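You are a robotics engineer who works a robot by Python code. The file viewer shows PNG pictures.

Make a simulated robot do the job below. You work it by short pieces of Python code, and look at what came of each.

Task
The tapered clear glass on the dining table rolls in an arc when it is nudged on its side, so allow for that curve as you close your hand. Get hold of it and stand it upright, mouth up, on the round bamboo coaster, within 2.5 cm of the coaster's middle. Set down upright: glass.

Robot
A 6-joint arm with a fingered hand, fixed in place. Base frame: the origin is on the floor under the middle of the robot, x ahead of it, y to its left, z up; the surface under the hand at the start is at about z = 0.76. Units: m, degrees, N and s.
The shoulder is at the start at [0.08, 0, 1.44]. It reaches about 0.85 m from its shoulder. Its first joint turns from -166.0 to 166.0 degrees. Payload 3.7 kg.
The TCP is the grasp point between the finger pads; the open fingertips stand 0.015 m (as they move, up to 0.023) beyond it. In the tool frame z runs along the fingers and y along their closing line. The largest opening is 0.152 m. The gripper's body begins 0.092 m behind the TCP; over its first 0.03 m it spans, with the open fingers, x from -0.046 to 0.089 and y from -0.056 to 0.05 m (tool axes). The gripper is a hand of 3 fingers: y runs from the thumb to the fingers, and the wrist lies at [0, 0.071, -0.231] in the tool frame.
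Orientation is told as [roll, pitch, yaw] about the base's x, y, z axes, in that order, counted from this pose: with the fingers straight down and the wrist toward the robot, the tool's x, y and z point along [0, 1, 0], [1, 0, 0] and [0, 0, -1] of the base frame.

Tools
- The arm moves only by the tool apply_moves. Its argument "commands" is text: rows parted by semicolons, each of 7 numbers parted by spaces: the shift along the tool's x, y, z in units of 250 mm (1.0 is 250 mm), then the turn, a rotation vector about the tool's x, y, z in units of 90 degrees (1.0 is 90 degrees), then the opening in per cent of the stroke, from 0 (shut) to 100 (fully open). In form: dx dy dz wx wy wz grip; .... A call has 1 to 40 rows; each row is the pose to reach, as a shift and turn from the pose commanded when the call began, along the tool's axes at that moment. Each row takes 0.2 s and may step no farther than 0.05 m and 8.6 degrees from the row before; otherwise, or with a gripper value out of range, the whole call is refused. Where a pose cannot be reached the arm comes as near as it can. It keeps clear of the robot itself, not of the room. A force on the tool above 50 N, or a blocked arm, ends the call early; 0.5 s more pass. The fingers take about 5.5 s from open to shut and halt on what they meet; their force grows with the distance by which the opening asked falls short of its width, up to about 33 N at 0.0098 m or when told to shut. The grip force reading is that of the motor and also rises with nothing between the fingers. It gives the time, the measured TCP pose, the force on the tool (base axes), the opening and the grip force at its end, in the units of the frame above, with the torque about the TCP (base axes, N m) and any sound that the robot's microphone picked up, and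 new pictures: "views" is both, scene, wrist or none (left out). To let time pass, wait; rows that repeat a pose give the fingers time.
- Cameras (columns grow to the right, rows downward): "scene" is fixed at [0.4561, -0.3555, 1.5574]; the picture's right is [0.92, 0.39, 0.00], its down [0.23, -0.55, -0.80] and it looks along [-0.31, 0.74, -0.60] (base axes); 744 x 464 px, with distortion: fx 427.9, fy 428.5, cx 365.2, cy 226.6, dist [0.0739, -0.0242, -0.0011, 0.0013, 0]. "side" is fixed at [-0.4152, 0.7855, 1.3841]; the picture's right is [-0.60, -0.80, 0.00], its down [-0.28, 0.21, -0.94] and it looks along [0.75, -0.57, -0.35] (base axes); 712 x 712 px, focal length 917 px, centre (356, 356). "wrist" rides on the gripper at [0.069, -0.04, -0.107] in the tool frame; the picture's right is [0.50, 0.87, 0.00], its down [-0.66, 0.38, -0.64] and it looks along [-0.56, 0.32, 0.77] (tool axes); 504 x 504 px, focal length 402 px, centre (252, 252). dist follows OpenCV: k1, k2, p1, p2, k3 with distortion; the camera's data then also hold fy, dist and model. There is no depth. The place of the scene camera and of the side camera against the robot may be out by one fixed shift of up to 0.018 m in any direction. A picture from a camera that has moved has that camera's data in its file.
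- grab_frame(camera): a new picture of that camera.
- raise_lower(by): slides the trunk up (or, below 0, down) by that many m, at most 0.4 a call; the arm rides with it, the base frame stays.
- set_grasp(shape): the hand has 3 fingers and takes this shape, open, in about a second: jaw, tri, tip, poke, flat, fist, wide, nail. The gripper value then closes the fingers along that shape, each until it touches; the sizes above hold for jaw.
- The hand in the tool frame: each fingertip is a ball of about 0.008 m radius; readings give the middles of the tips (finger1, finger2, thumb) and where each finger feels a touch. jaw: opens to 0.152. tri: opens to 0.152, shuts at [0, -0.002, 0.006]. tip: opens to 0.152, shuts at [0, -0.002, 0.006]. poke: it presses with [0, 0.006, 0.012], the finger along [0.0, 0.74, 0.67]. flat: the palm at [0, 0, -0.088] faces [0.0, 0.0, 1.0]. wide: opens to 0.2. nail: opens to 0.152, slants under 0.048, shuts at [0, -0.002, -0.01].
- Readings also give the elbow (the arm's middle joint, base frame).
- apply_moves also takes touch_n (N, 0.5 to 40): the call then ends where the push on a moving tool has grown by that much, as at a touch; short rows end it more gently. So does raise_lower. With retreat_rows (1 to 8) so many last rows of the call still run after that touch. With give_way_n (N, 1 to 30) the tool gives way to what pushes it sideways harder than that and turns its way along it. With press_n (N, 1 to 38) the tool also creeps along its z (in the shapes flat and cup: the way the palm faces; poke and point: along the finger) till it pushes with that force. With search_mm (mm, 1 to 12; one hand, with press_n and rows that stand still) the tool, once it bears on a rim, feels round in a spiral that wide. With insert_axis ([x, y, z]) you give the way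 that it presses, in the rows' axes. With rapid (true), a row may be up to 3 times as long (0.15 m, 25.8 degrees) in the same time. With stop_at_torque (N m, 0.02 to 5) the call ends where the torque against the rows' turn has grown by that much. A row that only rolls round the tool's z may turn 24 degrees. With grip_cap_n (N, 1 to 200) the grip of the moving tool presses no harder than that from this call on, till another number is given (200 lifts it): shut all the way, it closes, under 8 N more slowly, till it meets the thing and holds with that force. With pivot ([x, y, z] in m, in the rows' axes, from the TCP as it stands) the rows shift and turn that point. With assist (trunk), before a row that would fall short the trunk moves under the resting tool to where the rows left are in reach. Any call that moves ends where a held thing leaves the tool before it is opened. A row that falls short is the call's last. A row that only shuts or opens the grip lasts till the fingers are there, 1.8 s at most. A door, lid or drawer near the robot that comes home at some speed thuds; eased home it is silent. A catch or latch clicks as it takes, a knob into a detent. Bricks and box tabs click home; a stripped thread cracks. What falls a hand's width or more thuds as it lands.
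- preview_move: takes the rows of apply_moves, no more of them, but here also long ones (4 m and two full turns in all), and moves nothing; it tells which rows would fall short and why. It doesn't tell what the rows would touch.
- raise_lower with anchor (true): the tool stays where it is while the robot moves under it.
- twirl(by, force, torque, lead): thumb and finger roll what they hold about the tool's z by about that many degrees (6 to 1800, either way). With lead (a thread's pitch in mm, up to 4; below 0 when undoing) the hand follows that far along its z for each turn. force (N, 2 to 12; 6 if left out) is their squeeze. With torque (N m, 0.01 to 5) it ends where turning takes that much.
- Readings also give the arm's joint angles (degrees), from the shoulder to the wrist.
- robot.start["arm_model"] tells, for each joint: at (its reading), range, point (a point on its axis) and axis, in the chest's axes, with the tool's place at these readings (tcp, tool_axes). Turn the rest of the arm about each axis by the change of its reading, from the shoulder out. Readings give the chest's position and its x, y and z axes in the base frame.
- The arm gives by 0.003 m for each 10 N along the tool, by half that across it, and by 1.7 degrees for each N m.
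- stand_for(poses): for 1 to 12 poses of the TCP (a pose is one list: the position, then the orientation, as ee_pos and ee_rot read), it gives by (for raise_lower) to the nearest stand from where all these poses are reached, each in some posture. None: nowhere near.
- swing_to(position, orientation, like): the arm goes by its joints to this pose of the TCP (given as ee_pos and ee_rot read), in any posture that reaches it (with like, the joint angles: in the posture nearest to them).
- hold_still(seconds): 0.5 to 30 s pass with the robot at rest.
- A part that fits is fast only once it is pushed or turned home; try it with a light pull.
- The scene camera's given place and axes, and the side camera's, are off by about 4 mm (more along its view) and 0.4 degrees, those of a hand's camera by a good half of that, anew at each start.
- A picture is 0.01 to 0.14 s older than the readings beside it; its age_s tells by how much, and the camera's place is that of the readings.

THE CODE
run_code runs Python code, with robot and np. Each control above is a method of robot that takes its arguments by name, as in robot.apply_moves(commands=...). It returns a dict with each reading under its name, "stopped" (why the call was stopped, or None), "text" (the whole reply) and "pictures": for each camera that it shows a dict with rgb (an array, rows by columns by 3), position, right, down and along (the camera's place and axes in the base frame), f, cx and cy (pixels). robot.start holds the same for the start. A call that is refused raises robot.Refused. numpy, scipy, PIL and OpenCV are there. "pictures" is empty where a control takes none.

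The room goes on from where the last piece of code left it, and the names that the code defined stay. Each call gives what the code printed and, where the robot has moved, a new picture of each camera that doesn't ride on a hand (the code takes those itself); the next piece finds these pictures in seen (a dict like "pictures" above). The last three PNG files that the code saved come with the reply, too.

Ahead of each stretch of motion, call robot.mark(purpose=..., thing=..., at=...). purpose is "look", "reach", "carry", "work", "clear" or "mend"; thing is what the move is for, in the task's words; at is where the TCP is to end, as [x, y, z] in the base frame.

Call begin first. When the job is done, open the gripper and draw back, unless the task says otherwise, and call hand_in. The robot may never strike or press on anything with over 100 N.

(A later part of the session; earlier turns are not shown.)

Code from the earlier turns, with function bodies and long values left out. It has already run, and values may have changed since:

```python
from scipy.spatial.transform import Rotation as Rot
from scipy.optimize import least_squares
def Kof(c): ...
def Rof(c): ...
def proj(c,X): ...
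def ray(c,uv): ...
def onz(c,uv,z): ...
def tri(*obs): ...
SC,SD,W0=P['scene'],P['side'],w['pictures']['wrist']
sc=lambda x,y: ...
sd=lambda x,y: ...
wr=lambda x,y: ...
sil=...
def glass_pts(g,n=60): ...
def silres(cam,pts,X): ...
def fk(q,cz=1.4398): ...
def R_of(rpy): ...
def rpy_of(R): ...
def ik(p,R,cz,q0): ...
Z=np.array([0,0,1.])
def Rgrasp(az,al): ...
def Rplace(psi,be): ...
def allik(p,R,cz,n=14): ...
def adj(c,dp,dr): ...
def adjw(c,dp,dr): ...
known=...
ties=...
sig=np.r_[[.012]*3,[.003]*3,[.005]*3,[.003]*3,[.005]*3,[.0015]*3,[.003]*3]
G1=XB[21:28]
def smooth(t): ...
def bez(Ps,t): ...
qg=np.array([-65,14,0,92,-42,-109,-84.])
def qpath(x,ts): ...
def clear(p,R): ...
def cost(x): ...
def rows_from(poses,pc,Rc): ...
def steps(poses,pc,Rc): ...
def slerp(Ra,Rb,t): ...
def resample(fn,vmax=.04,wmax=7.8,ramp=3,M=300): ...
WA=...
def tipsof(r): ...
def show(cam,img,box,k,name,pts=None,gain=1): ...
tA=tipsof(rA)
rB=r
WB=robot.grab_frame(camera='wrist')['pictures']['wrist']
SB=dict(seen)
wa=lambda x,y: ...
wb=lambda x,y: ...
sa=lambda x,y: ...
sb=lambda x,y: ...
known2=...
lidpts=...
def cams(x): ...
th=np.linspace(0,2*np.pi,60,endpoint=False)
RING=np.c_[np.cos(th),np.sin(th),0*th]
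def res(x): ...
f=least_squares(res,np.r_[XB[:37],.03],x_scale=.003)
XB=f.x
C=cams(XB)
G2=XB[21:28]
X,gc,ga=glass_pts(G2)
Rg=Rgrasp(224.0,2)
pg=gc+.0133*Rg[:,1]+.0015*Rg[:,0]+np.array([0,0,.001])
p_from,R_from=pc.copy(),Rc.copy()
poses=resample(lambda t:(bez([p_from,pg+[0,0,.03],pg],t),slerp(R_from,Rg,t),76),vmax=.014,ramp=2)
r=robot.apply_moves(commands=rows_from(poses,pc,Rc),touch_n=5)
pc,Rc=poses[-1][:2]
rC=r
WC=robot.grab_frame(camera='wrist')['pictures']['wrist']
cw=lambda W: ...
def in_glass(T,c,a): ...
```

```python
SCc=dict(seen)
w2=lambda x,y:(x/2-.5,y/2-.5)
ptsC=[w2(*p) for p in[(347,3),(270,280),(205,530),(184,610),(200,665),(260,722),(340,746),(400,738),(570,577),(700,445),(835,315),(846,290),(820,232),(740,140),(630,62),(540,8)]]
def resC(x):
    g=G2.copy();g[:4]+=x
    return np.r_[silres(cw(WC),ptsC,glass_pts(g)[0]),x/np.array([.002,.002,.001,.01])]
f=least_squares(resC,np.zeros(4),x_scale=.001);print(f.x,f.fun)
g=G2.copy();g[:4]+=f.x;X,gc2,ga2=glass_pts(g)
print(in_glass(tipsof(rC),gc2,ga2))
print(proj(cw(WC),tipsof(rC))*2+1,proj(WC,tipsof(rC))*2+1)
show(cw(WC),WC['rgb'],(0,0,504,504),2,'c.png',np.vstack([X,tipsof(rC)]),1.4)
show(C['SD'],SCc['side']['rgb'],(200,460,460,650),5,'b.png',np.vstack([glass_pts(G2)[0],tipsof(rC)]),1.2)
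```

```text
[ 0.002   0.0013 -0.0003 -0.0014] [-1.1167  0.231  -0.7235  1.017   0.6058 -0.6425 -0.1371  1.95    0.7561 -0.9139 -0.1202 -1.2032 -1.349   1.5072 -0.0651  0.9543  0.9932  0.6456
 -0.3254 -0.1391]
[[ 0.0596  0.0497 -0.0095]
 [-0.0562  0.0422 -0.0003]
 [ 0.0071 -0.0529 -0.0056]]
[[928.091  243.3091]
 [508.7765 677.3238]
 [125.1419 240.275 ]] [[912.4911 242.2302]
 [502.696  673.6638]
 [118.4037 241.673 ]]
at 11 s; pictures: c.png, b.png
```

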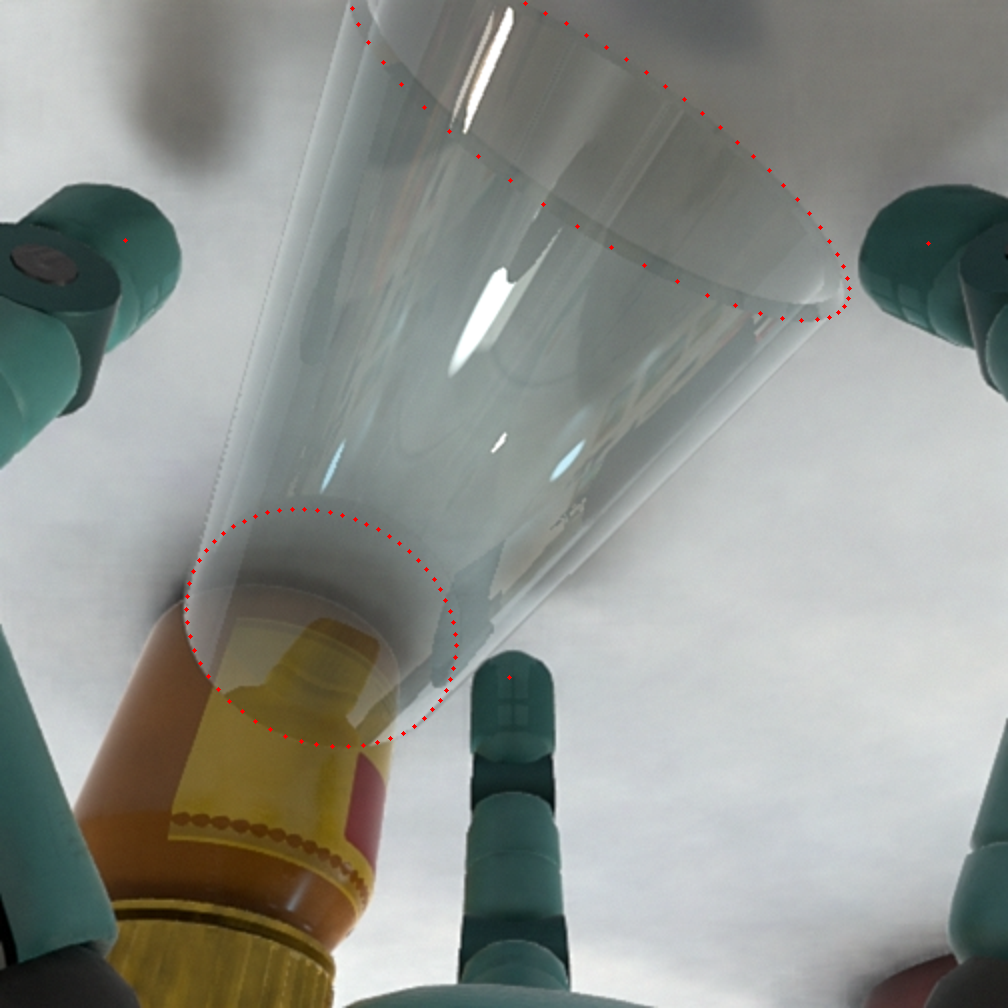

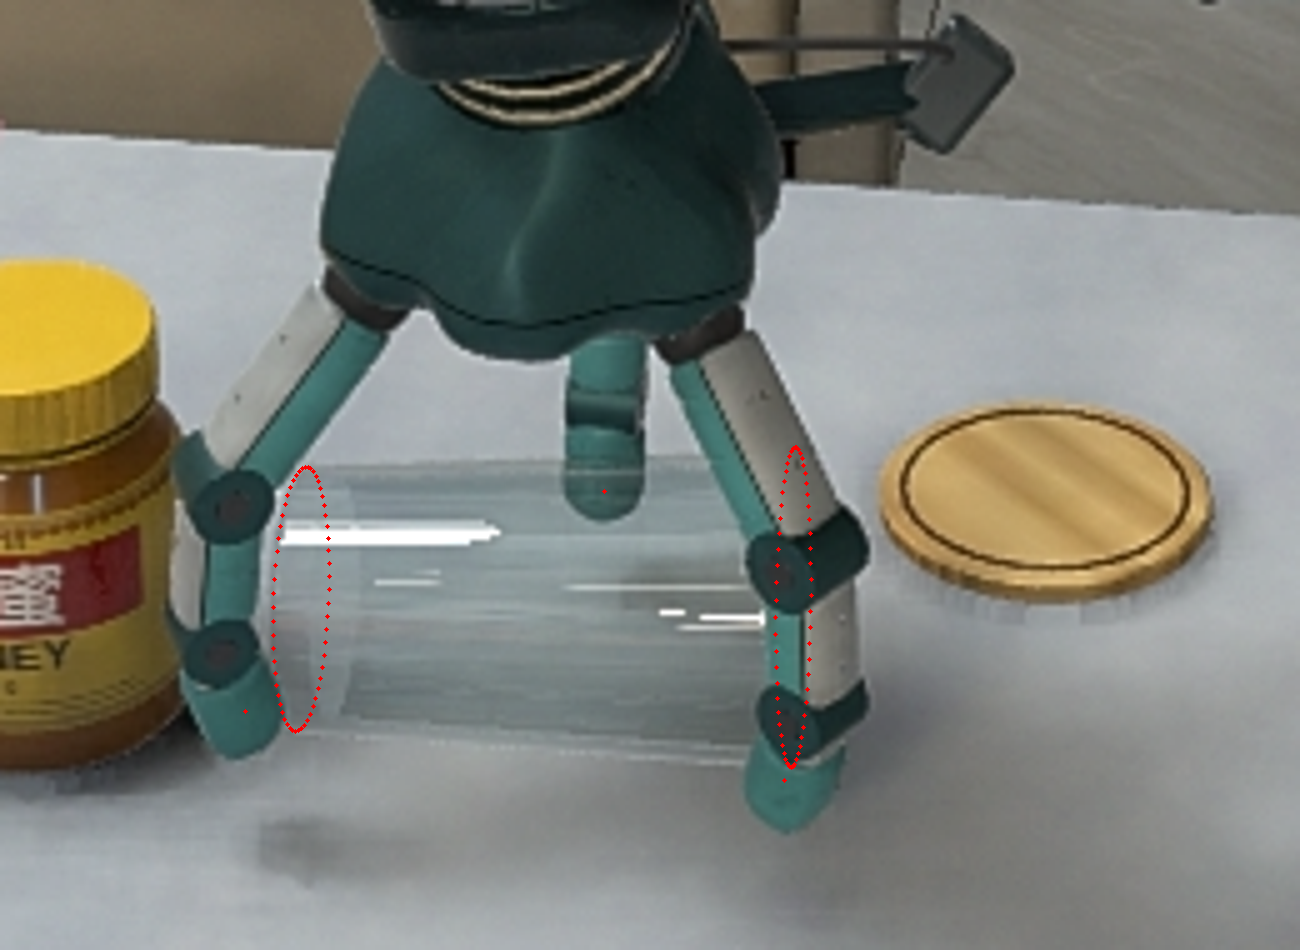

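```python
robot.mark(purpose='reach',thing='glass',at=list(pg))
r=robot.apply_moves(commands='; '.join('0 0 0 0 0 0 %d'%g for g in(72,68,65,62,59,56,48)),grip_cap_n=15);print(r['text']);rD=r
WD=robot.grab_frame(camera='wrist')['pictures']['wrist']
print(in_glass(tipsof(r),gc2,ga2))
show(cw(WD),WD['rgb'],(0,0,504,504),2,'c.png',np.vstack([X,tipsof(r)]),1.4)
S=robot.grab_frame(camera='side')['pictures']['side']
show(C['SD'],S['rgb'],(200,460,460,650),5,'b.png',np.vstack([glass_pts(G2)[0],tipsof(r)]),1.2)
```

```text
t: 13.3
ee_pos: [0.2998, 0.3134, 0.7929]
ee_rot: [-1.9, -0.2, 134.0]
ft_force: [-0.1, 1.0, 0.2]
mean force: [0.08, 0.06, 0.13]
moment: [0.06, -0.04, 0.08]
width: 0.0769
grasp_force: 14.3
shape: jaw
fingertips: [[0.0327, 0.019, 0.0049], [-0.0346, 0.0201, 0.0044], [-0.0003, -0.053, 0.0064]]
touch: [[0.0329, 0.0137, 0.0031], [-0.0352, 0.015, 0.0055], [0.0, -0.0485, 0.003]]
joint angles: [-65.2, 16.6, 0.0, 80.5, -39.4, -107.4, -76.9]
elbow: [0.1365, 0.1222, 1.0307]
joints allow a turn about the tool's z of: [10.0, -90.0]
trunk travel left (down, up): [-0.705, 0.135]
chest position: [0.0005, -0.0002, 1.3449]
chest axes: [[1.0, 0.0001, 0.0], [-0.0001, 1.0, -0.0002], [0.0, 0.0002, 1.0]]
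[[ 0.0351  0.0342 -0.0071]
 [-0.0319  0.0319 -0.0009]
 [ 0.0057 -0.0394 -0.0063]]
at 13 s; pictures: scene, side, c.png, b.png
```

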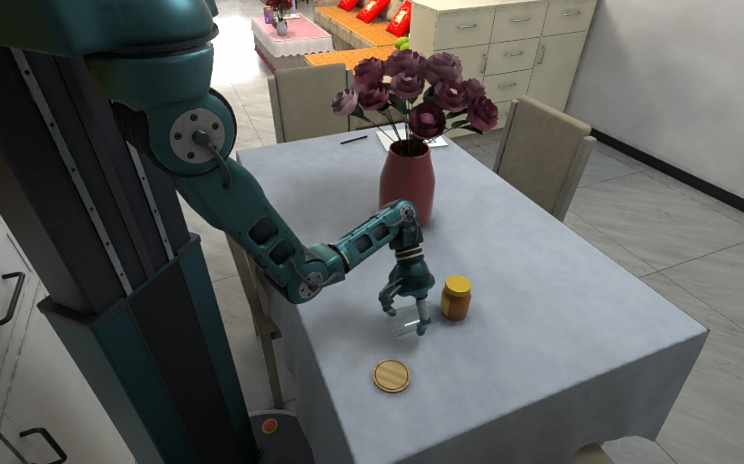

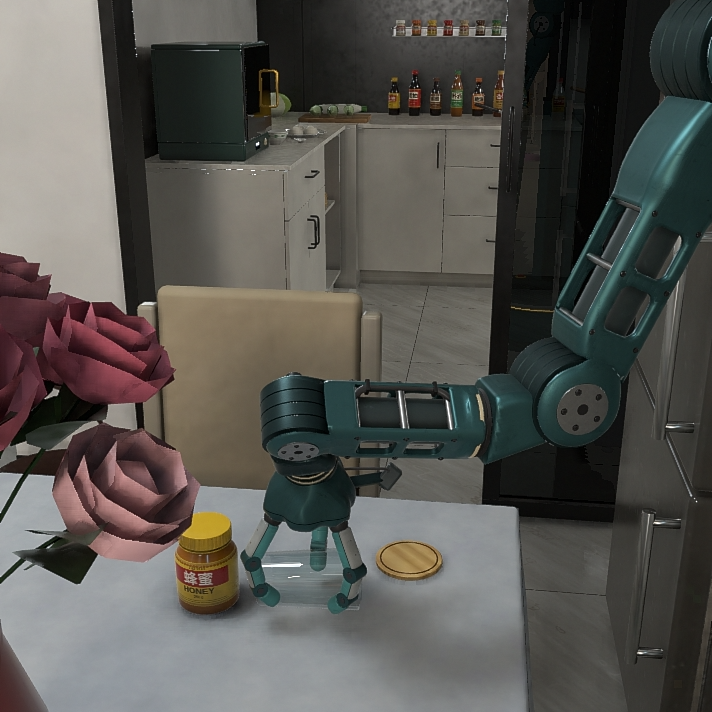

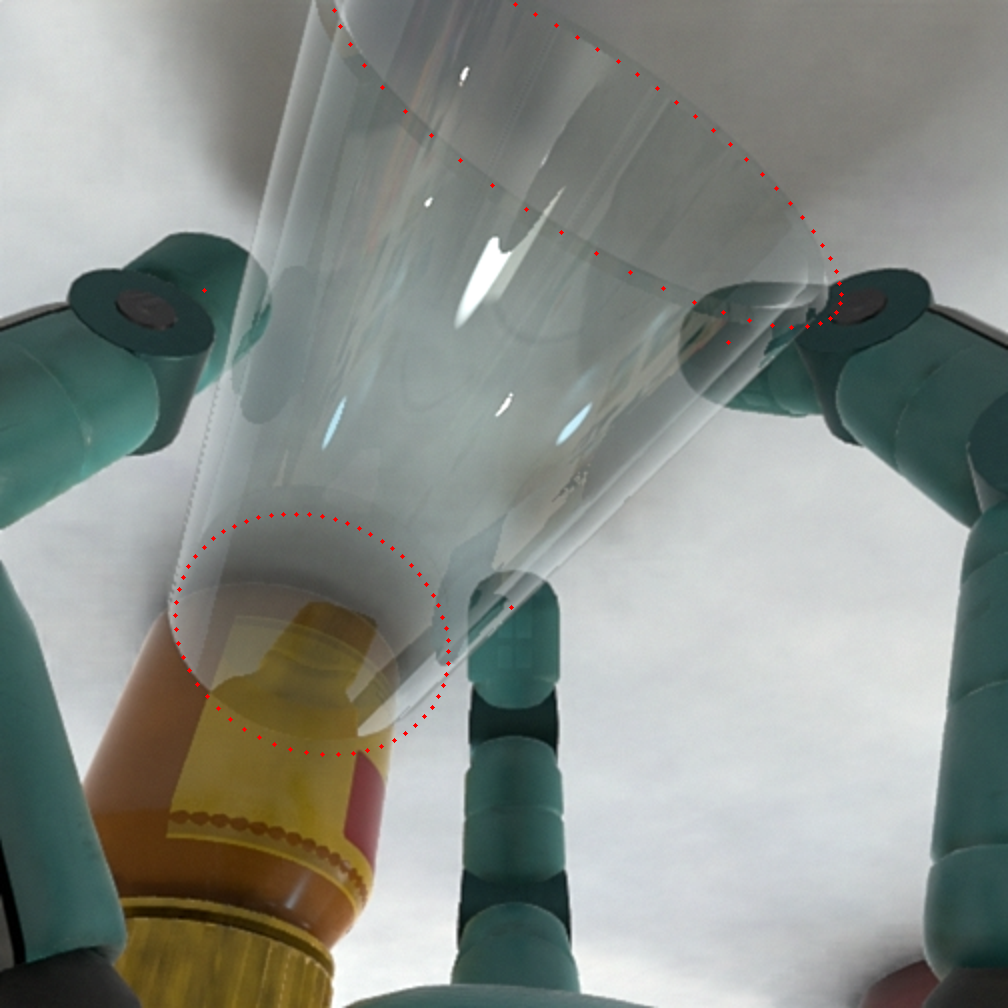

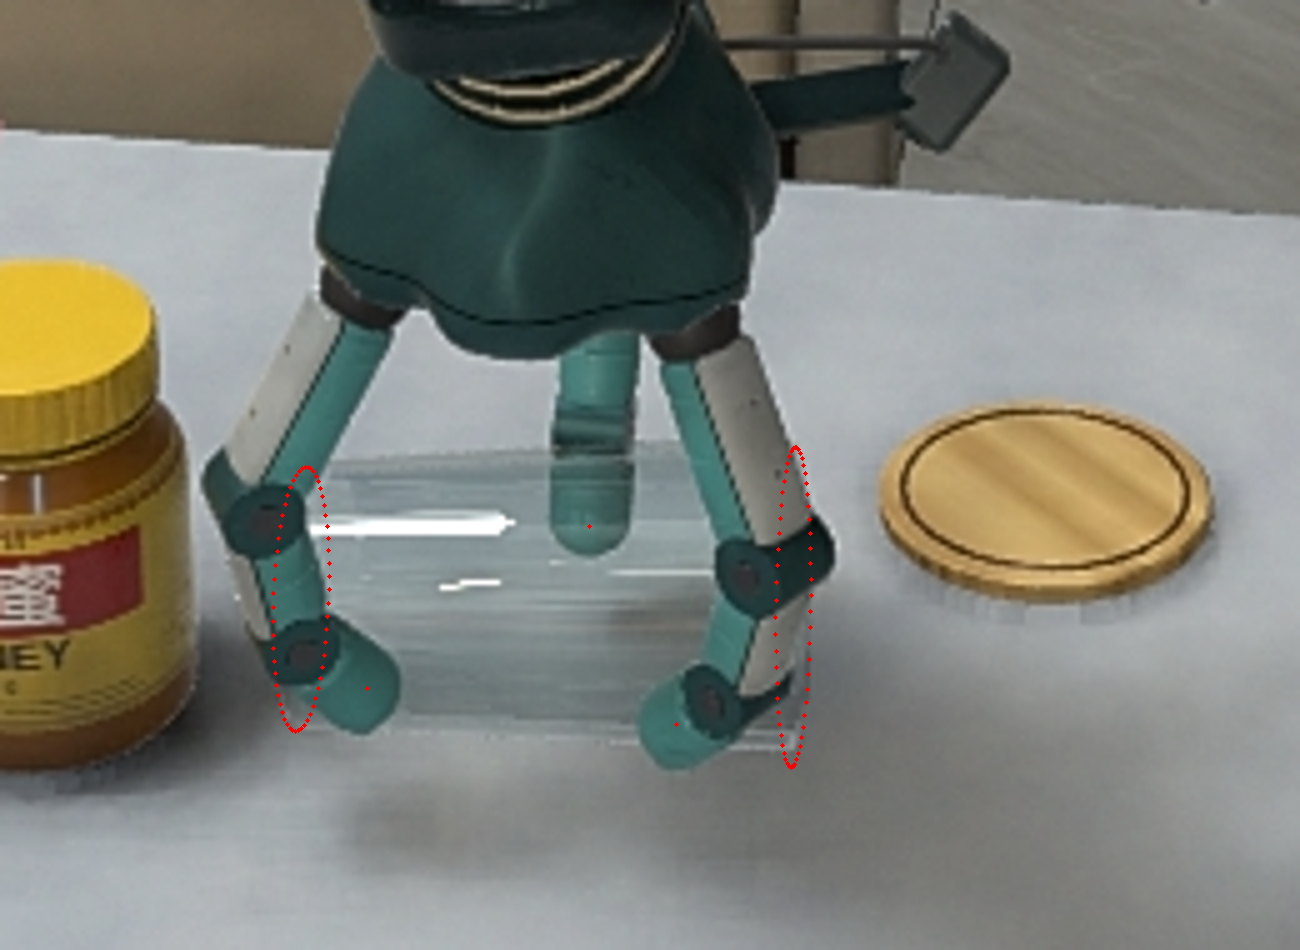

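```python
L,rb,rm=G2[4:7]
def gpts(c,a,n=60):
    a=a/np.linalg.norm(a);u=np.cross(a,[.3,.5,.8]);u/=np.linalg.norm(u);v=np.cross(a,u);t=np.linspace(0,2*np.pi,n,endpoint=False)[:,None]
    ring=np.cos(t)*u+np.sin(t)*v;return np.vstack([c-a*L/2+rb*ring,c+a*L/2+rm*ring])
def toolcam(W,r):
    c=cw(W);R=R_of(r['ee_rot']);d=dict(c);d['position']=R.T@(c['position']-np.array(r['ee_pos']))
    for k in('right','down','along'):d[k]=R.T@c[k]
    return d
TC=toolcam(WD,rD);print(TC['position'],toolcam(WC,rC)['position'])
def fit_hand(pts,x0):
    f=least_squares(lambda x:np.r_[silres(TC,pts,gpts(x[:3],np.r_[1,x[3:]])),(x-x0)/np.array([.004,.004,.004,.05,.05])],x0,x_scale=.002)
    a=np.r_[1,f.x[3:]];return f.x,f.x[:3],a/np.linalg.norm(a),f.fun
ptsD=[w2(*p) for p in[(312,3),(255,230),(208,430),(170,590),(175,645),(215,700),(290,735),(375,738),(470,650),(600,527),(720,412),(822,312),(827,285),(800,225),(740,148),(640,68),(530,6)]]
xh,ch,ah,fun=fit_hand(ptsD,np.array([-.003,-.017,-.002,-.05,-.085]));print(xh,fun)
show(TC,WD['rgb'],(0,0,504,504),2,'c.png',gpts(ch,ah),1.4)
CO=np.array([.3095,.1628,.7675])
def align(a,b):
    v=np.cross(a,b);return Rot.from_rotvec(v/np.linalg.norm(v)*np.arctan2(np.linalg.norm(v),a@b)).as_matrix()
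def place_pose(psi,h):
    R=Rplace(psi,0);R=align(R@ah,Z)@R
    return CO+Z*(L/2+h)-R@ch,R
CZ=1.3449
pH,RH=place_pose(-45,.028);pP,RP=place_pose(-45,0)
qH,e=ik(pH,RH,CZ,[-88,4,0,54,-85,-90,-145]);print(pH,rpy_of(RH),qH,e,ik(pP,RP,CZ,qH))
# pitch leads the yaw, so the wrist stays in its range
Rrel=RH@Rc.T
Rpit=align(Rc@ah,Z);yaw=Rot.from_matrix(Rrel@Rpit.T).as_rotvec();print(np.degrees(yaw))
p_from,R_from=pc.copy(),Rc.copy()
def carry(t):
    u=smooth(np.clip((t-.04)/.86,0,1));v=smooth(np.clip((t-.2)/.78,0,1))
    R=Rot.from_rotvec(yaw*v).as_matrix()@slerp(np.eye(3),Rpit,u)@R_from
    return bez([p_from,p_from+[-.008,-.012,.085],pH+[0,.03,.035],pH],t),R,48
poses=resample(carry,vmax=.016,wmax=6.5,ramp=3);q=np.array(rD['joint angles'])
for p,R,g in poses:
    q,e=ik(p,R,CZ,q);Xg=p+gpts(ch,ah)@R.T
    print(p.round(3),q.round(0),round(e,1),'low %.3f jar %.3f'%(Xg[:,2].min(),np.linalg.norm(Xg[:,:2]-XB[31:33],axis=1).min()-.036),fk(q,CZ)[2][5].round(2))
print(robot.preview_move(commands=rows_from(poses+[(pP-Z*.004,RP,48),(pP-RP[:,2]*.06+Z*.03,RP,70),(pP-RP[:,2]*.10+Z*.09,RP,70)],pc,Rc))['text'])
```

```text
[ 0.0674 -0.0403 -0.1056] [ 0.0668 -0.0413 -0.1073]
[-0.0046 -0.0151  0.0016 -0.0476 -0.1092] [-0.6579  0.4833 -0.0766 -0.0827  0.6526  0.0609 -1.5334  2.5522 -1.0277 -0.0337  0.3586  0.1145 -0.9572 -1.2412  1.5888  1.1525 -0.6587 -0.3976
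  0.4689  0.9069  0.0481 -0.4842]
[0.2978 0.1528 0.8543] [  83.7674    2.709  -135.1475] [ -88.8686   -0.2159    0.       68.9338  -85.8408  -92.3682 -152.4588] 3.8516392416119387e-13 (array([ -88.8683,    3.1014,    0.    ,   57.7266,  -85.5567,  -91.7751, -144.5861]), np.float64(3.8993761565221274e-13))
[ 0.     -0.     88.3365]
[0.3   0.314 0.797] [ -65.   17.    0.   81.  -40. -108.  -77.] 0.0 low 0.764 jar 0.019 [0.24 0.36 1.03]
[0.299 0.312 0.805] [ -65.   16.    0.   83.  -40. -109.  -78.] 0.0 low 0.771 jar 0.020 [0.24 0.36 1.04]
[0.298 0.308 0.816] [ -65.   16.    0.   85.  -41. -112.  -81.] 0.0 low 0.781 jar 0.023 [0.25 0.36 1.05]
[0.297 0.301 0.829] [ -64.   18.    0.   86.  -41. -115.  -85.] 1.6 low 0.791 jar 0.028 [0.26 0.36 1.06]
[0.296 0.291 0.841] [ -62.   19.    0.   85.  -41. -115.  -92.] 15.4 low 0.797 jar 0.034 [0.27 0.36 1.06]
[0.296 0.283 0.848] [ -61.   21.    0.   81.  -42. -115.  -98.] 22.8 low 0.800 jar 0.040 [0.28 0.37 1.06]
[0.296 0.276 0.854] [ -61.   23.    0.   77.  -43. -115. -104.] 25.6 low 0.801 jar 0.046 [0.29 0.38 1.06]
[0.296 0.269 0.858] [ -61.   26.    0.   71.  -45. -115. -109.] 25.4 low 0.802 jar 0.051 [0.29 0.39 1.05]
[0.296 0.262 0.861] [ -62.   28.    0.   66.  -46. -115. -114.] 23.1 low 0.803 jar 0.056 [0.3  0.4  1.05]
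[0.296 0.256 0.864] [ -63.   30.    0.   63.  -48. -115. -118.] 19.2 low 0.803 jar 0.062 [0.29 0.41 1.04]
[0.296 0.25  0.866] [ -64.   30.    0.   60.  -51. -115. -122.] 14.3 low 0.804 jar 0.068 [0.28 0.42 1.03]
[0.296 0.243 0.868] [ -65.   30.    0.   59.  -53. -115. -126.] 8.8 low 0.804 jar 0.074 [0.27 0.42 1.03]
[0.296 0.237 0.87 ] [ -67.   29.    0.   59.  -56. -115. -130.] 2.6 low 0.805 jar 0.081 [0.26 0.42 1.02]
[0.296 0.231 0.871] [ -68.   29.    0.   58.  -58. -114. -134.] 0.0 low 0.805 jar 0.088 [0.25 0.42 1.01]
[0.296 0.225 0.872] [ -70.   28.    0.   56.  -61. -112. -137.] 0.0 low 0.806 jar 0.095 [0.23 0.42 1.  ]
[0.296 0.219 0.872] [ -72.   27.    0.   56.  -64. -111. -140.] 0.0 low 0.807 jar 0.103 [0.22 0.42 0.99]
[0.296 0.213 0.873] [ -74.   25.    0.   56.  -67. -109. -143.] 0.0 low 0.807 jar 0.110 [0.2  0.41 0.97]
[0.297 0.207 0.873] [ -76.   23.    0.   56.  -70. -107. -146.] 0.0 low 0.808 jar 0.118 [0.18 0.4  0.96]
[0.297 0.201 0.873] [ -78.   20.    0.   57.  -73. -105. -148.] 0.0 low 0.809 jar 0.126 [0.16 0.39 0.95]
[0.297 0.194 0.872] [ -80.   17.    0.   59.  -76. -103. -151.] 0.0 low 0.809 jar 0.134 [0.15 0.37 0.93]
[0.297 0.187 0.871] [ -82.   14.    0.   61.  -79. -101. -152.] 0.0 low 0.810 jar 0.142 [0.13 0.35 0.92]
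[0.297 0.18  0.869] [ -84.   10.    0.   63.  -82.  -99. -153.] 0.0 low 0.809 jar 0.148 [0.11 0.33 0.9 ]
[0.298 0.171 0.866] [ -87.    6.    0.   65.  -84.  -96. -154.] 0.0 low 0.807 jar 0.154 [0.1  0.3  0.89]
[0.298 0.162 0.862] [ -88.    2.    0.   69.  -86.  -93. -154.] 0.0 low 0.803 jar 0.161 [0.09 0.28 0.88]
[0.298 0.155 0.857] [ -89.    0.    0.   69.  -86.  -92. -153.] 0.0 low 0.798 jar 0.167 [0.09 0.27 0.88]
[0.298 0.153 0.854] [ -89.   -0.    0.   69.  -86.  -92. -152.] 0.0 low 0.795 jar 0.169 [0.09 0.26 0.88]
would fall short: row 5, 6, 7, 8, 9, 10, 11, 12, 13, 14 (row 5: joint 5 at its end (1 is at the shoulder); short by 0.015 m and 6.0 degrees; another posture of the arm reaches the last pose; with assist the robot looks for a place from which the rows are in reach)
fingertips at the last pose, as now bent (base frame): [[0.219, 0.201, 0.959], [0.215, 0.208, 0.891], [0.269, 0.255, 0.929]]
at 13 s; pictures: scene, side, c.png
```

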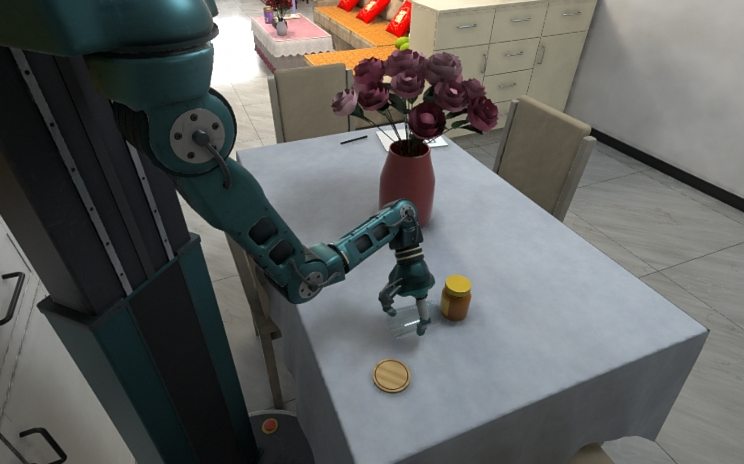

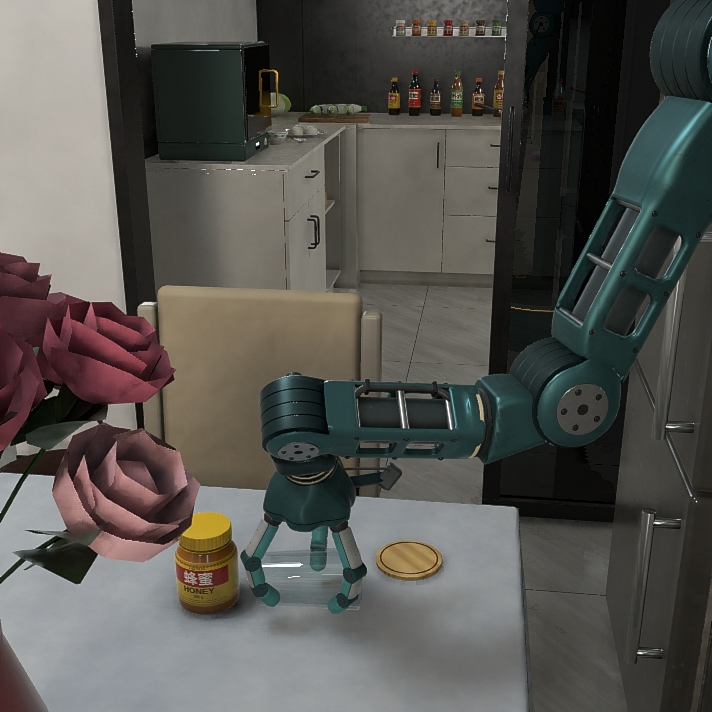

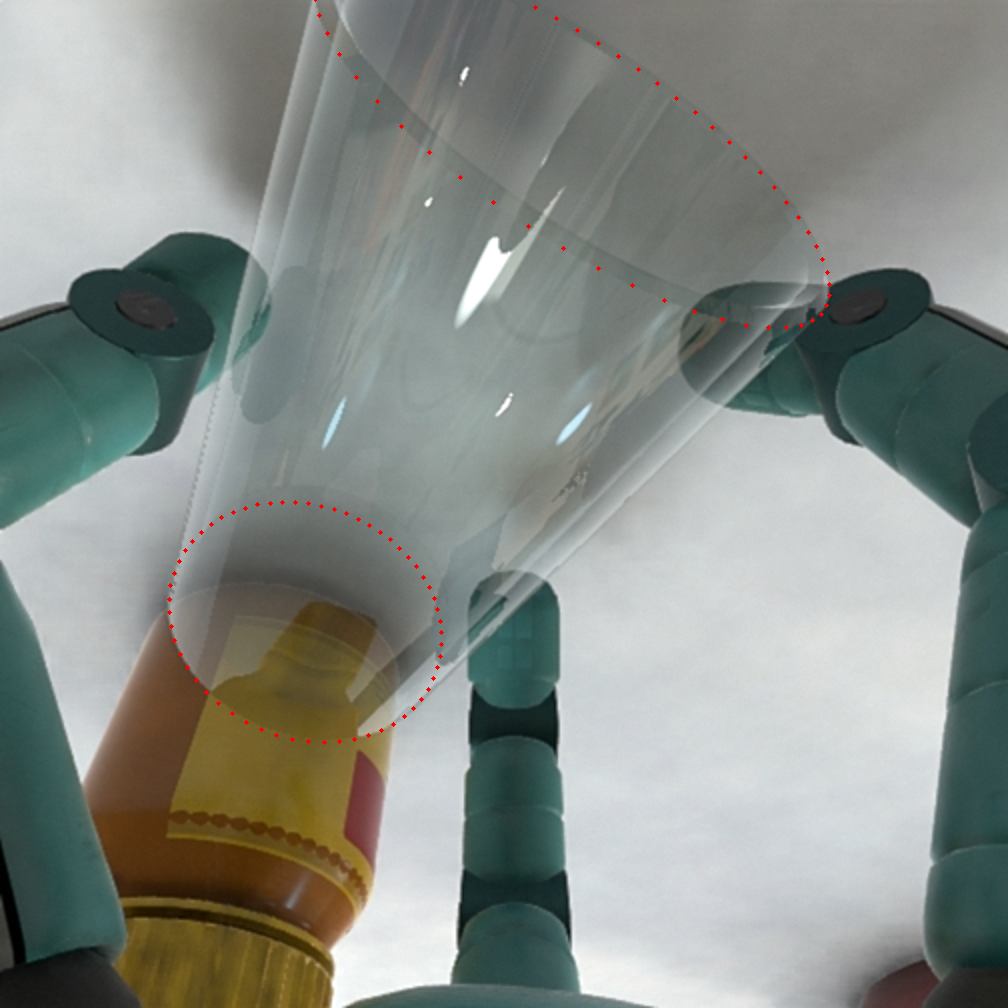

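```python
def carry(t):
    u=smooth(np.clip((t-.12)/.84,0,1));v=smooth(np.clip((t-.04)/.84,0,1))
    R=Rot.from_rotvec(yaw*v).as_matrix()@slerp(np.eye(3),Rpit,u)@R_from
    return bez([p_from,p_from+[-.004,-.010,.07],pH+[0,.04,.028],pH],t),R,48
poses=resample(carry,vmax=.016,wmax=6.5,ramp=3);q=np.array(rD['joint angles'])
for p,R,g in poses:
    q,e=ik(p,R,CZ,q);Xg=p+gpts(ch,ah)@R.T
    print(p.round(3),q.round(0),round(e,1),'low %.3f jar %.3f'%(Xg[:,2].min(),np.linalg.norm(Xg[:,:2]-XB[31:33],axis=1).min()-.036),'f2 jar %.3f'%(np.linalg.norm((p+R@[-.05,.029,-.03])[:2]-XB[31:33])-.046),fk(q,CZ)[2][5].round(2))
print(robot.preview_move(commands=rows_from(poses+[(pP-Z*.004,RP,48),(pP-RP[:,2]*.06+Z*.03,RP,70),(pP-RP[:,2]*.10+Z*.09,RP,70)],pc,Rc))['text'])
```

```text
[0.3   0.314 0.797] [ -65.   17.    0.   81.  -40. -108.  -77.] 0.0 low 0.764 jar 0.019 f2 jar 0.030 [0.24 0.36 1.03]
[0.299 0.312 0.805] [ -65.   16.    0.   83.  -40. -109.  -78.] 0.0 low 0.771 jar 0.020 f2 jar 0.031 [0.24 0.36 1.04]
[0.299 0.307 0.816] [ -65.   15.    0.   87.  -41. -110.  -82.] 0.0 low 0.782 jar 0.024 f2 jar 0.034 [0.24 0.35 1.05]
[0.298 0.299 0.828] [ -65.   14.    0.   91.  -42. -110.  -90.] 0.0 low 0.793 jar 0.028 f2 jar 0.042 [0.24 0.34 1.06]
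[0.298 0.291 0.836] [ -64.   14.    0.   93.  -42. -110.  -98.] 0.0 low 0.797 jar 0.031 f2 jar 0.048 [0.24 0.34 1.07]
[0.298 0.285 0.841] [ -64.   15.    0.   93.  -43. -109. -105.] 0.0 low 0.799 jar 0.034 f2 jar 0.055 [0.25 0.34 1.07]
[0.298 0.279 0.845] [ -64.   15.    0.   92.  -44. -109. -111.] 0.0 low 0.800 jar 0.037 f2 jar 0.061 [0.25 0.35 1.07]
[0.298 0.273 0.849] [ -65.   16.    0.   92.  -45. -109. -117.] 0.0 low 0.801 jar 0.041 f2 jar 0.068 [0.25 0.35 1.07]
[0.298 0.267 0.852] [ -66.   16.    0.   90.  -47. -108. -123.] 0.0 low 0.801 jar 0.045 f2 jar 0.076 [0.24 0.36 1.07]
[0.298 0.261 0.855] [ -67.   17.    0.   89.  -48. -107. -128.] 0.0 low 0.800 jar 0.051 f2 jar 0.084 [0.24 0.36 1.07]
[0.297 0.255 0.857] [ -68.   17.    0.   88.  -50. -106. -133.] 0.0 low 0.800 jar 0.056 f2 jar 0.092 [0.23 0.36 1.06]
[0.297 0.249 0.859] [ -69.   16.    0.   87.  -52. -105. -137.] 0.0 low 0.800 jar 0.063 f2 jar 0.100 [0.22 0.37 1.05]
[0.297 0.243 0.861] [ -71.   16.    0.   86.  -55. -104. -141.] 0.0 low 0.800 jar 0.070 f2 jar 0.109 [0.21 0.37 1.05]
[0.297 0.237 0.863] [ -73.   15.    0.   85.  -57. -103. -145.] 0.0 low 0.800 jar 0.077 f2 jar 0.118 [0.19 0.37 1.04]
[0.297 0.231 0.864] [ -75.   14.    0.   84.  -60. -101. -148.] 0.0 low 0.800 jar 0.085 f2 jar 0.127 [0.18 0.37 1.02]
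[0.297 0.224 0.865] [ -77.   13.    0.   83.  -62. -100. -151.] 0.0 low 0.800 jar 0.093 f2 jar 0.137 [0.17 0.36 1.01]
[0.297 0.218 0.866] [ -79.   11.    0.   82.  -65.  -98. -153.] 0.0 low 0.800 jar 0.102 f2 jar 0.147 [0.15 0.36 1.  ]
[0.298 0.211 0.867] [ -81.    9.    0.   81.  -68.  -97. -155.] 0.0 low 0.801 jar 0.111 f2 jar 0.156 [0.14 0.35 0.98]
[0.298 0.204 0.867] [ -83.    7.    0.   80.  -72.  -95. -156.] 0.0 low 0.801 jar 0.120 f2 jar 0.166 [0.12 0.34 0.96]
[0.298 0.196 0.867] [ -85.    5.    0.   79.  -75.  -93. -157.] 0.0 low 0.802 jar 0.129 f2 jar 0.177 [0.11 0.32 0.95]
[0.298 0.186 0.866] [ -87.    3.    0.   77.  -79.  -92. -157.] 0.0 low 0.803 jar 0.140 f2 jar 0.188 [0.1  0.3  0.92]
[0.298 0.174 0.864] [ -89.    1.    0.   73.  -83.  -92. -156.] 0.0 low 0.803 jar 0.151 f2 jar 0.201 [0.09 0.29 0.9 ]
[0.298 0.163 0.86 ] [ -89.    1.    0.   69.  -86.  -92. -154.] 0.0 low 0.801 jar 0.160 f2 jar 0.211 [0.09 0.27 0.88]
[0.298 0.156 0.856] [ -89.    0.    0.   69.  -86.  -92. -153.] 0.0 low 0.798 jar 0.166 f2 jar 0.217 [0.09 0.27 0.88]
[0.298 0.153 0.854] [ -89.   -0.    0.   69.  -86.  -92. -152.] 0.0 low 0.795 jar 0.169 f2 jar 0.220 [0.09 0.26 0.88]
every row is in reach
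fingertips at the last pose, as now bent (base frame): [[0.219, 0.201, 0.959], [0.215, 0.208, 0.891], [0.269, 0.255, 0.929]]
at 13 s; pictures: scene, side
```

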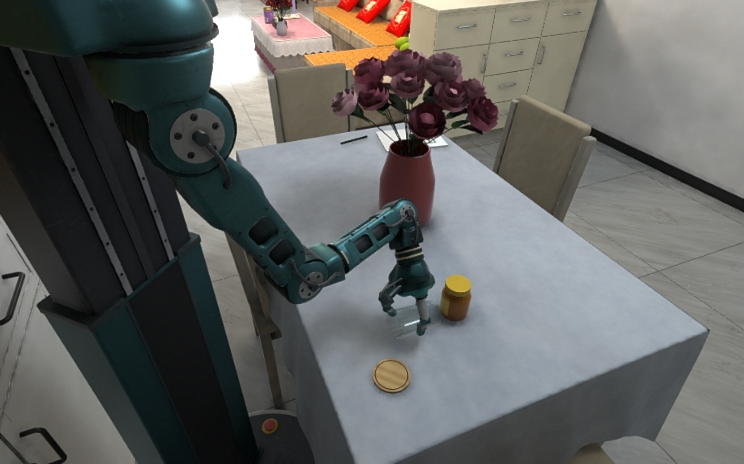

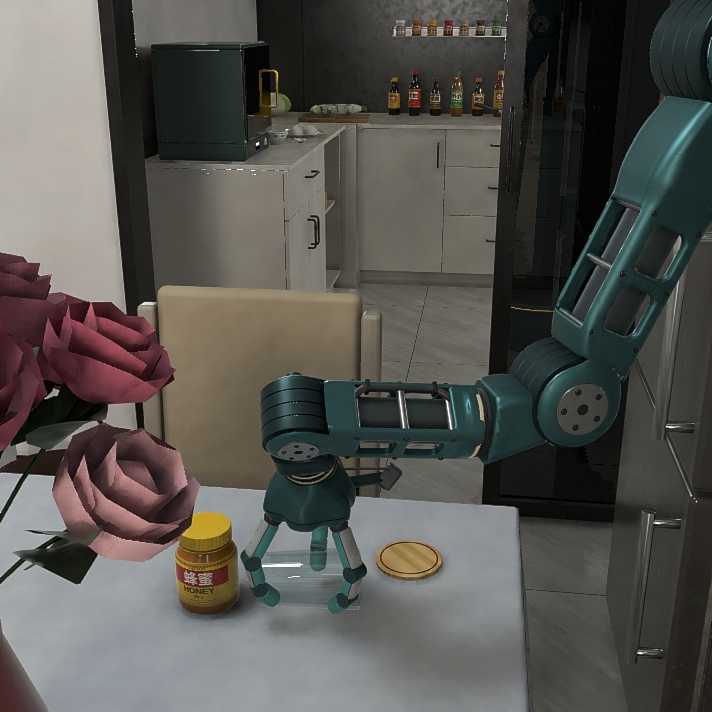

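```python
robot.mark(purpose='carry',thing='glass',at=list(pP))
r=robot.apply_moves(commands=rows_from(poses,pc,Rc));print(r['text']);rE=r
pc,Rc=poses[-1][:2]
WE=robot.grab_frame(camera='wrist')['pictures']['wrist']
SE={k:robot.grab_frame(camera=k)['pictures'][k] for k in('scene','side')}
Xg=np.array(r['ee_pos'])+gpts(ch,ah,36)@R_of(r['ee_rot']).T
show(TC,WE['rgb'],(0,0,504,504),2,'c.png',gpts(ch,ah),1.4)
show(C['SD'],SE['side']['rgb'],(320,420,520,600),6,'b.png',Xg,1.3)
show(C['SC'],SE['scene']['rgb'],(330,290,450,410),8,'a.png',Xg,1.3)
```

```text
t: 18.8
ee_pos: [0.2975, 0.1514, 0.8545]
ee_rot: [83.7, 2.5, -135.3]
ft_force: [-0.8, 0.1, -1.9]
moment: [0.02, 0.03, 0.01]
width: 0.0765
grasp_force: 11.6
shape: jaw
fingertips: [[0.0327, 0.019, 0.0049], [-0.0346, 0.0201, 0.0044], [-0.0003, -0.053, 0.0064]]
touch: [[0.0342, 0.0147, 0.0031], [-0.035, 0.0141, 0.0065], [-0.0006, -0.0482, 0.0029]]
joint angles: [-88.8, -0.4, 0.0, 69.2, -85.6, -92.4, -152.7]
elbow: [0.0808, 0.0335, 1.0019]
joints allow a turn about the tool's z of: [40.0, -10.0]
trunk travel left (down, up): [-0.705, 0.135]
chest position: [0.0006, -0.0004, 1.3448]
chest axes: [[1.0, 0.0, -0.0001], [0.0, 1.0, -0.0001], [0.0001, 0.0001, 1.0]]
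at 19 s; pictures: scene, side, c.png, b.png, a.png
```

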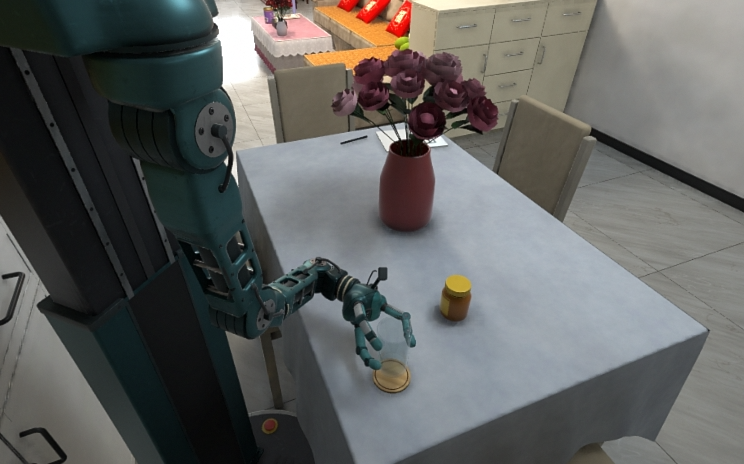

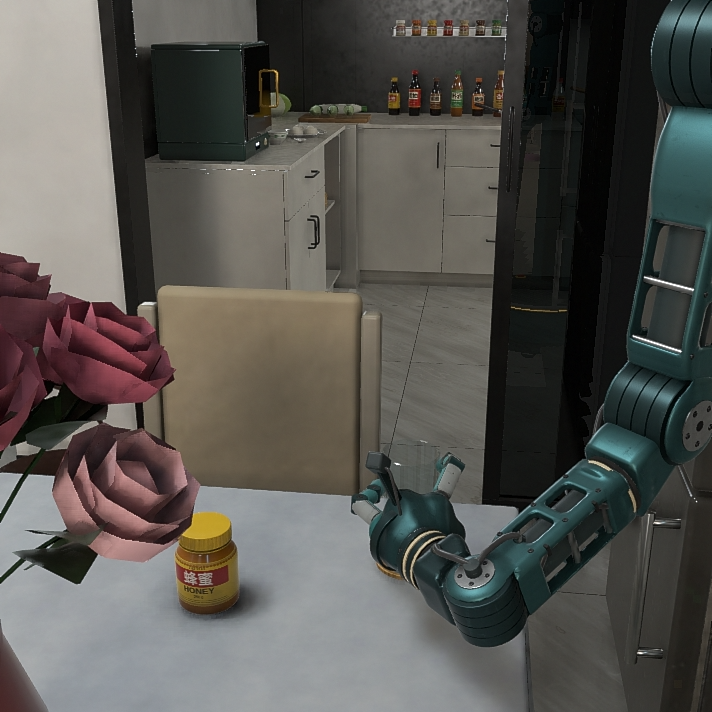

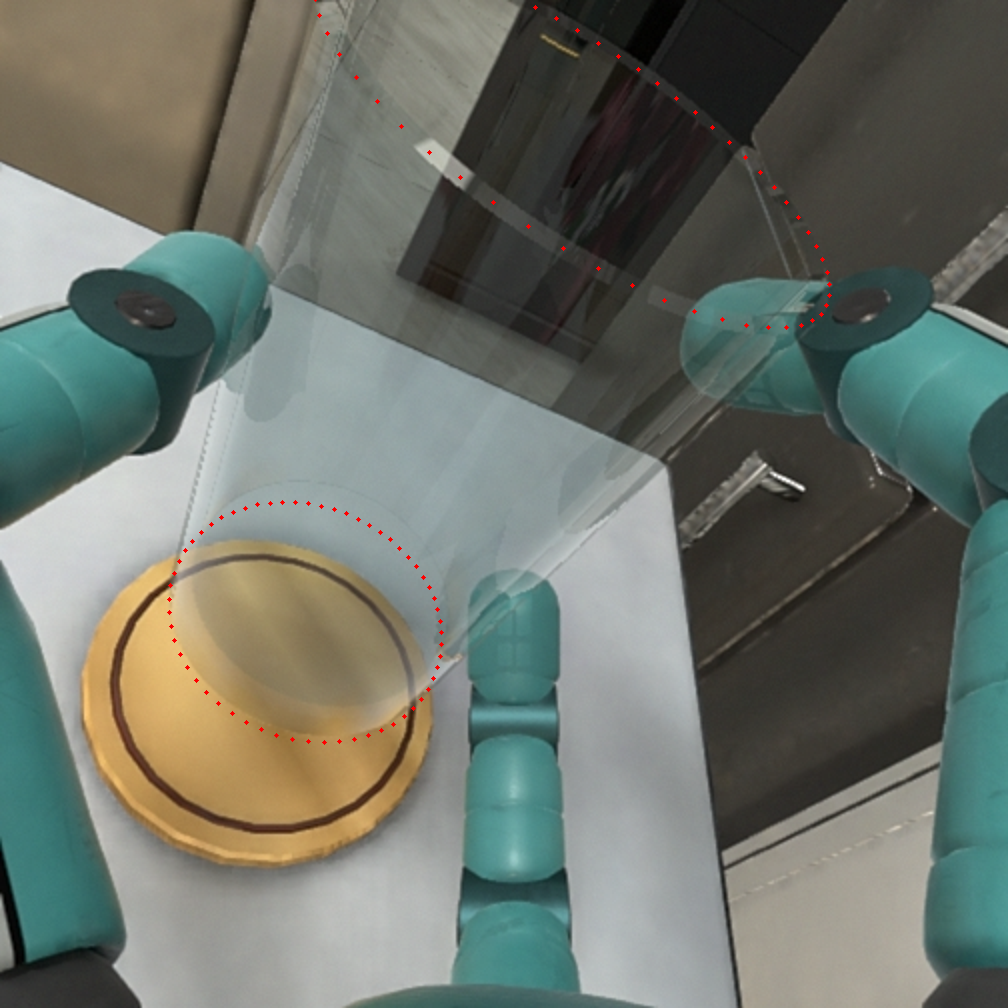

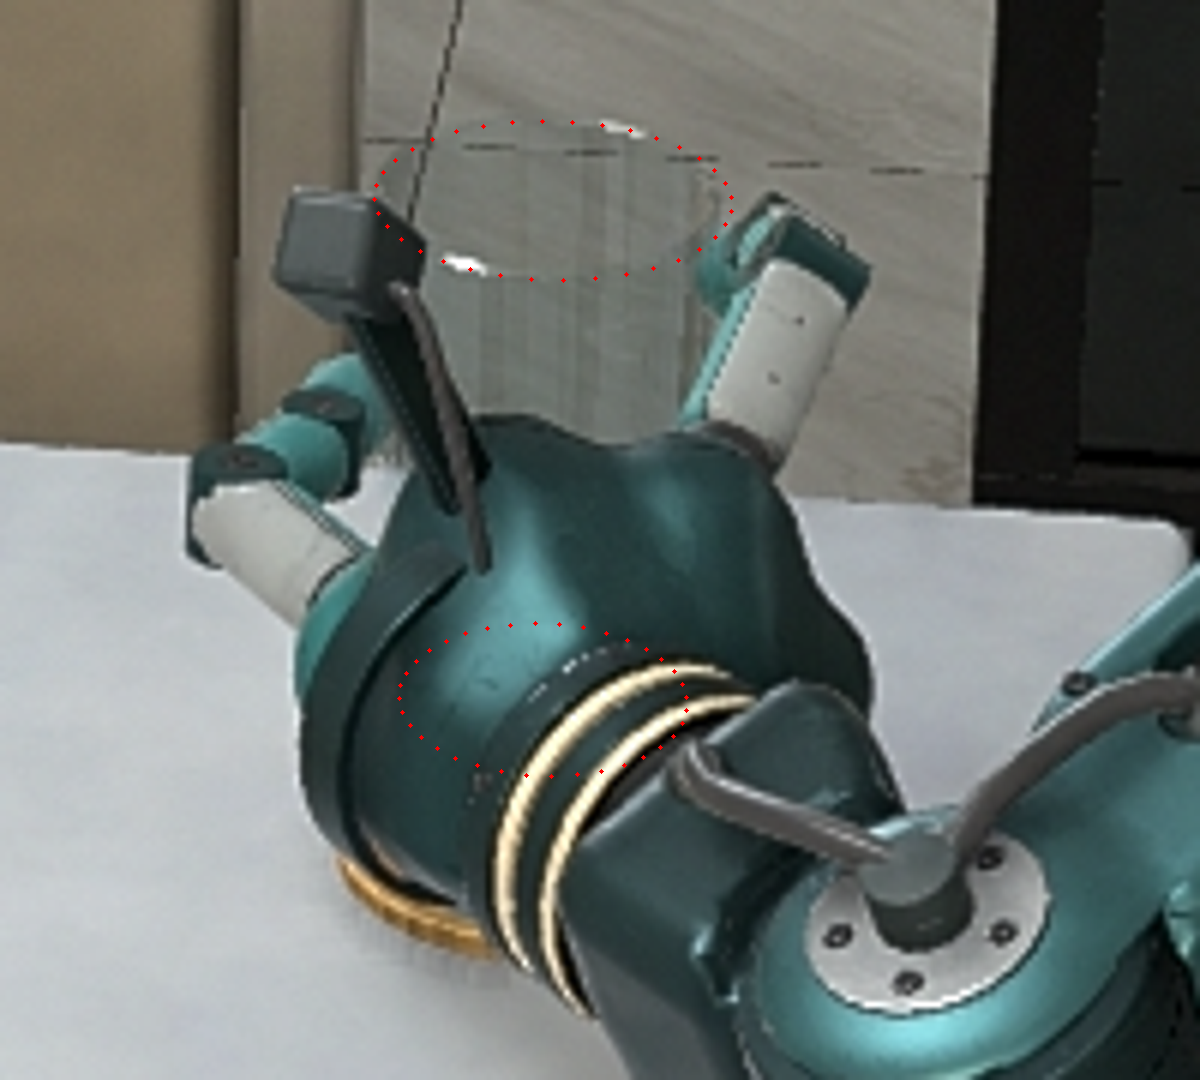

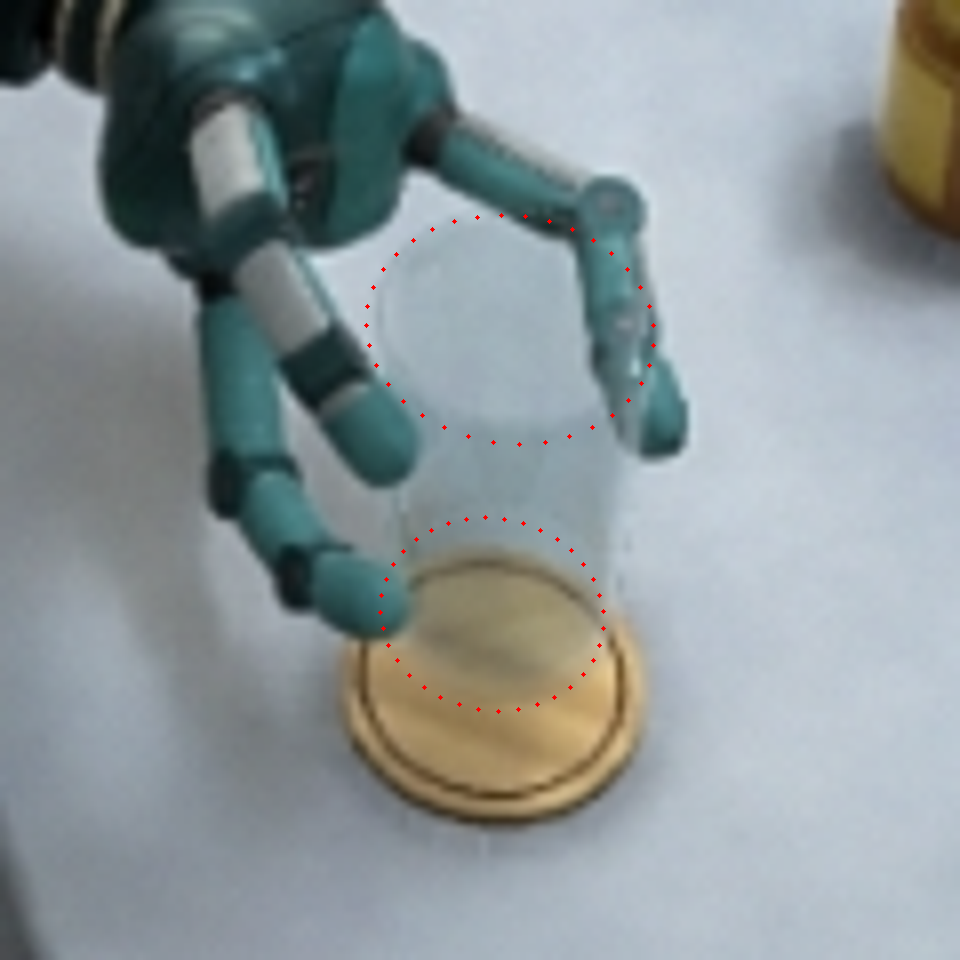

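```python
ringpts=[w2(*p) for p in[(117,690),(135,615),(190,568),(255,557),(330,576),(385,625),(411,700),(385,775),(330,817),(270,829),(200,814),(140,760)]]
# ring radius from the side camera at the start
rs=[sd(*p) for p in[(1104,335),(1388,342),(1245,259),(1246,418)]]
f=least_squares(lambda x:np.r_[silres(cw(WE),ringpts,x[:3]+x[3]*RING),np.array(silres(C['SD'],np.array(rs)+x[4:],x[:3]+x[3]*RING))*4,x[4:]/1.5],np.r_[CO,.034,0,0],x_scale=[.001]*4+[1,1]);print(f.x,np.abs(f.fun).max())
CO2=f.x[:3]
ptsE=[w2(*p) for p in[(262,205),(208,430),(171,590),(178,645),(220,697),(290,733),(340,738),(385,728),(465,655),(600,527),(720,412),(827,285),(800,215),(748,146),(640,62),(530,2)]]
xh2,ch2,ah2,fun=fit_hand(ptsE,xh);print(xh2,np.abs(fun).max())
RE=R_of(rE['ee_rot']);base=np.array(rE['ee_pos'])+RE@(ch2-ah2*L/2);print('base',base,'axis',RE@ah2,'offset',CO2-base)
```

```text
[ 0.3106  0.1616  0.764   0.0341 -0.2619  1.5039] 1.4566220186851069
[-0.0041 -0.0152  0.0017 -0.0526 -0.1195] 2.5828000430197395
base [0.3093 0.1606 0.7961] axis [-0.0002  0.0124  0.9999] offset [ 0.0012  0.001  -0.0321]
at 19 s; pictures: none, as the robot has not moved
```

```python
p_from,R_from=pc.copy(),Rc.copy()
R_to=slerp(np.eye(3),align(RE@ah2,Z),.6)@R_from
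dz=[.004,.009,.014,.019,.023,.0255,.0275,.029,.0305,.032,.0335,.035,.0365]
poses=[(p_from+np.array([.001,.001,0])*min(1,d/.02)-Z*d,slerp(R_from,R_to,min(1,d/.02)),48) for d in dz]
robot.mark(purpose='carry',thing='glass',at=list(p_from+[.001,.001,-.031]))
r=robot.apply_moves(commands=rows_from(poses,pc,Rc),touch_n=2.5);print(r['stopped']);print(r['text']);rF=r
WF=robot.grab_frame(camera='wrist')['pictures']['wrist']
SF=robot.grab_frame(camera='scene')['pictures']['scene']
show(TC,WF['rgb'],(0,0,504,504),2,'c.png',gpts(ch2,ah2),1.2)
show(C['SC'],SF['rgb'],(330,290,450,410),8,'a.png',None,1.3)
```

```text
stopped in row 11: the force on the tool changed by as much as was asked; the commanded pose now lies on the row's line, as far along as the tool got
t: 21.5
ee_pos: [0.2999, 0.1536, 0.8241]
ee_rot: [83.6, 3.0, -135.3]
ft_force: [-0.6, 0.6, -1.5]
moment: [0.02, 0.0, -0.02]
width: 0.0765
grasp_force: 12.1
shape: jaw
fingertips: [[0.0338, 0.0189, 0.0058], [-0.0346, 0.0201, 0.0044], [-0.0003, -0.053, 0.0064]]
touch: [[0.0339, 0.0137, 0.0029], [-0.0347, 0.0142, 0.0061], [0.0003, -0.048, 0.0036]]
joint angles: [-88.6, 3.3, 0.0, 57.3, -85.6, -91.6, -143.9]
elbow: [0.0801, 0.0514, 1.0066]
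joints allow a turn about the tool's z of: [30.0, -20.0]
trunk travel left (down, up): [-0.705, 0.135]
chest position: [0.0007, -0.0003, 1.3448]
chest axes: [[1.0, 0.0, -0.0002], [0.0, 1.0, -0.0002], [0.0002, 0.0002, 1.0]]
stopped in row 11: the force on the tool changed by as much as was asked; the commanded pose now lies on the row's line, as far along as the tool got
at 22 s; pictures: scene, side, c.png, a.png
```

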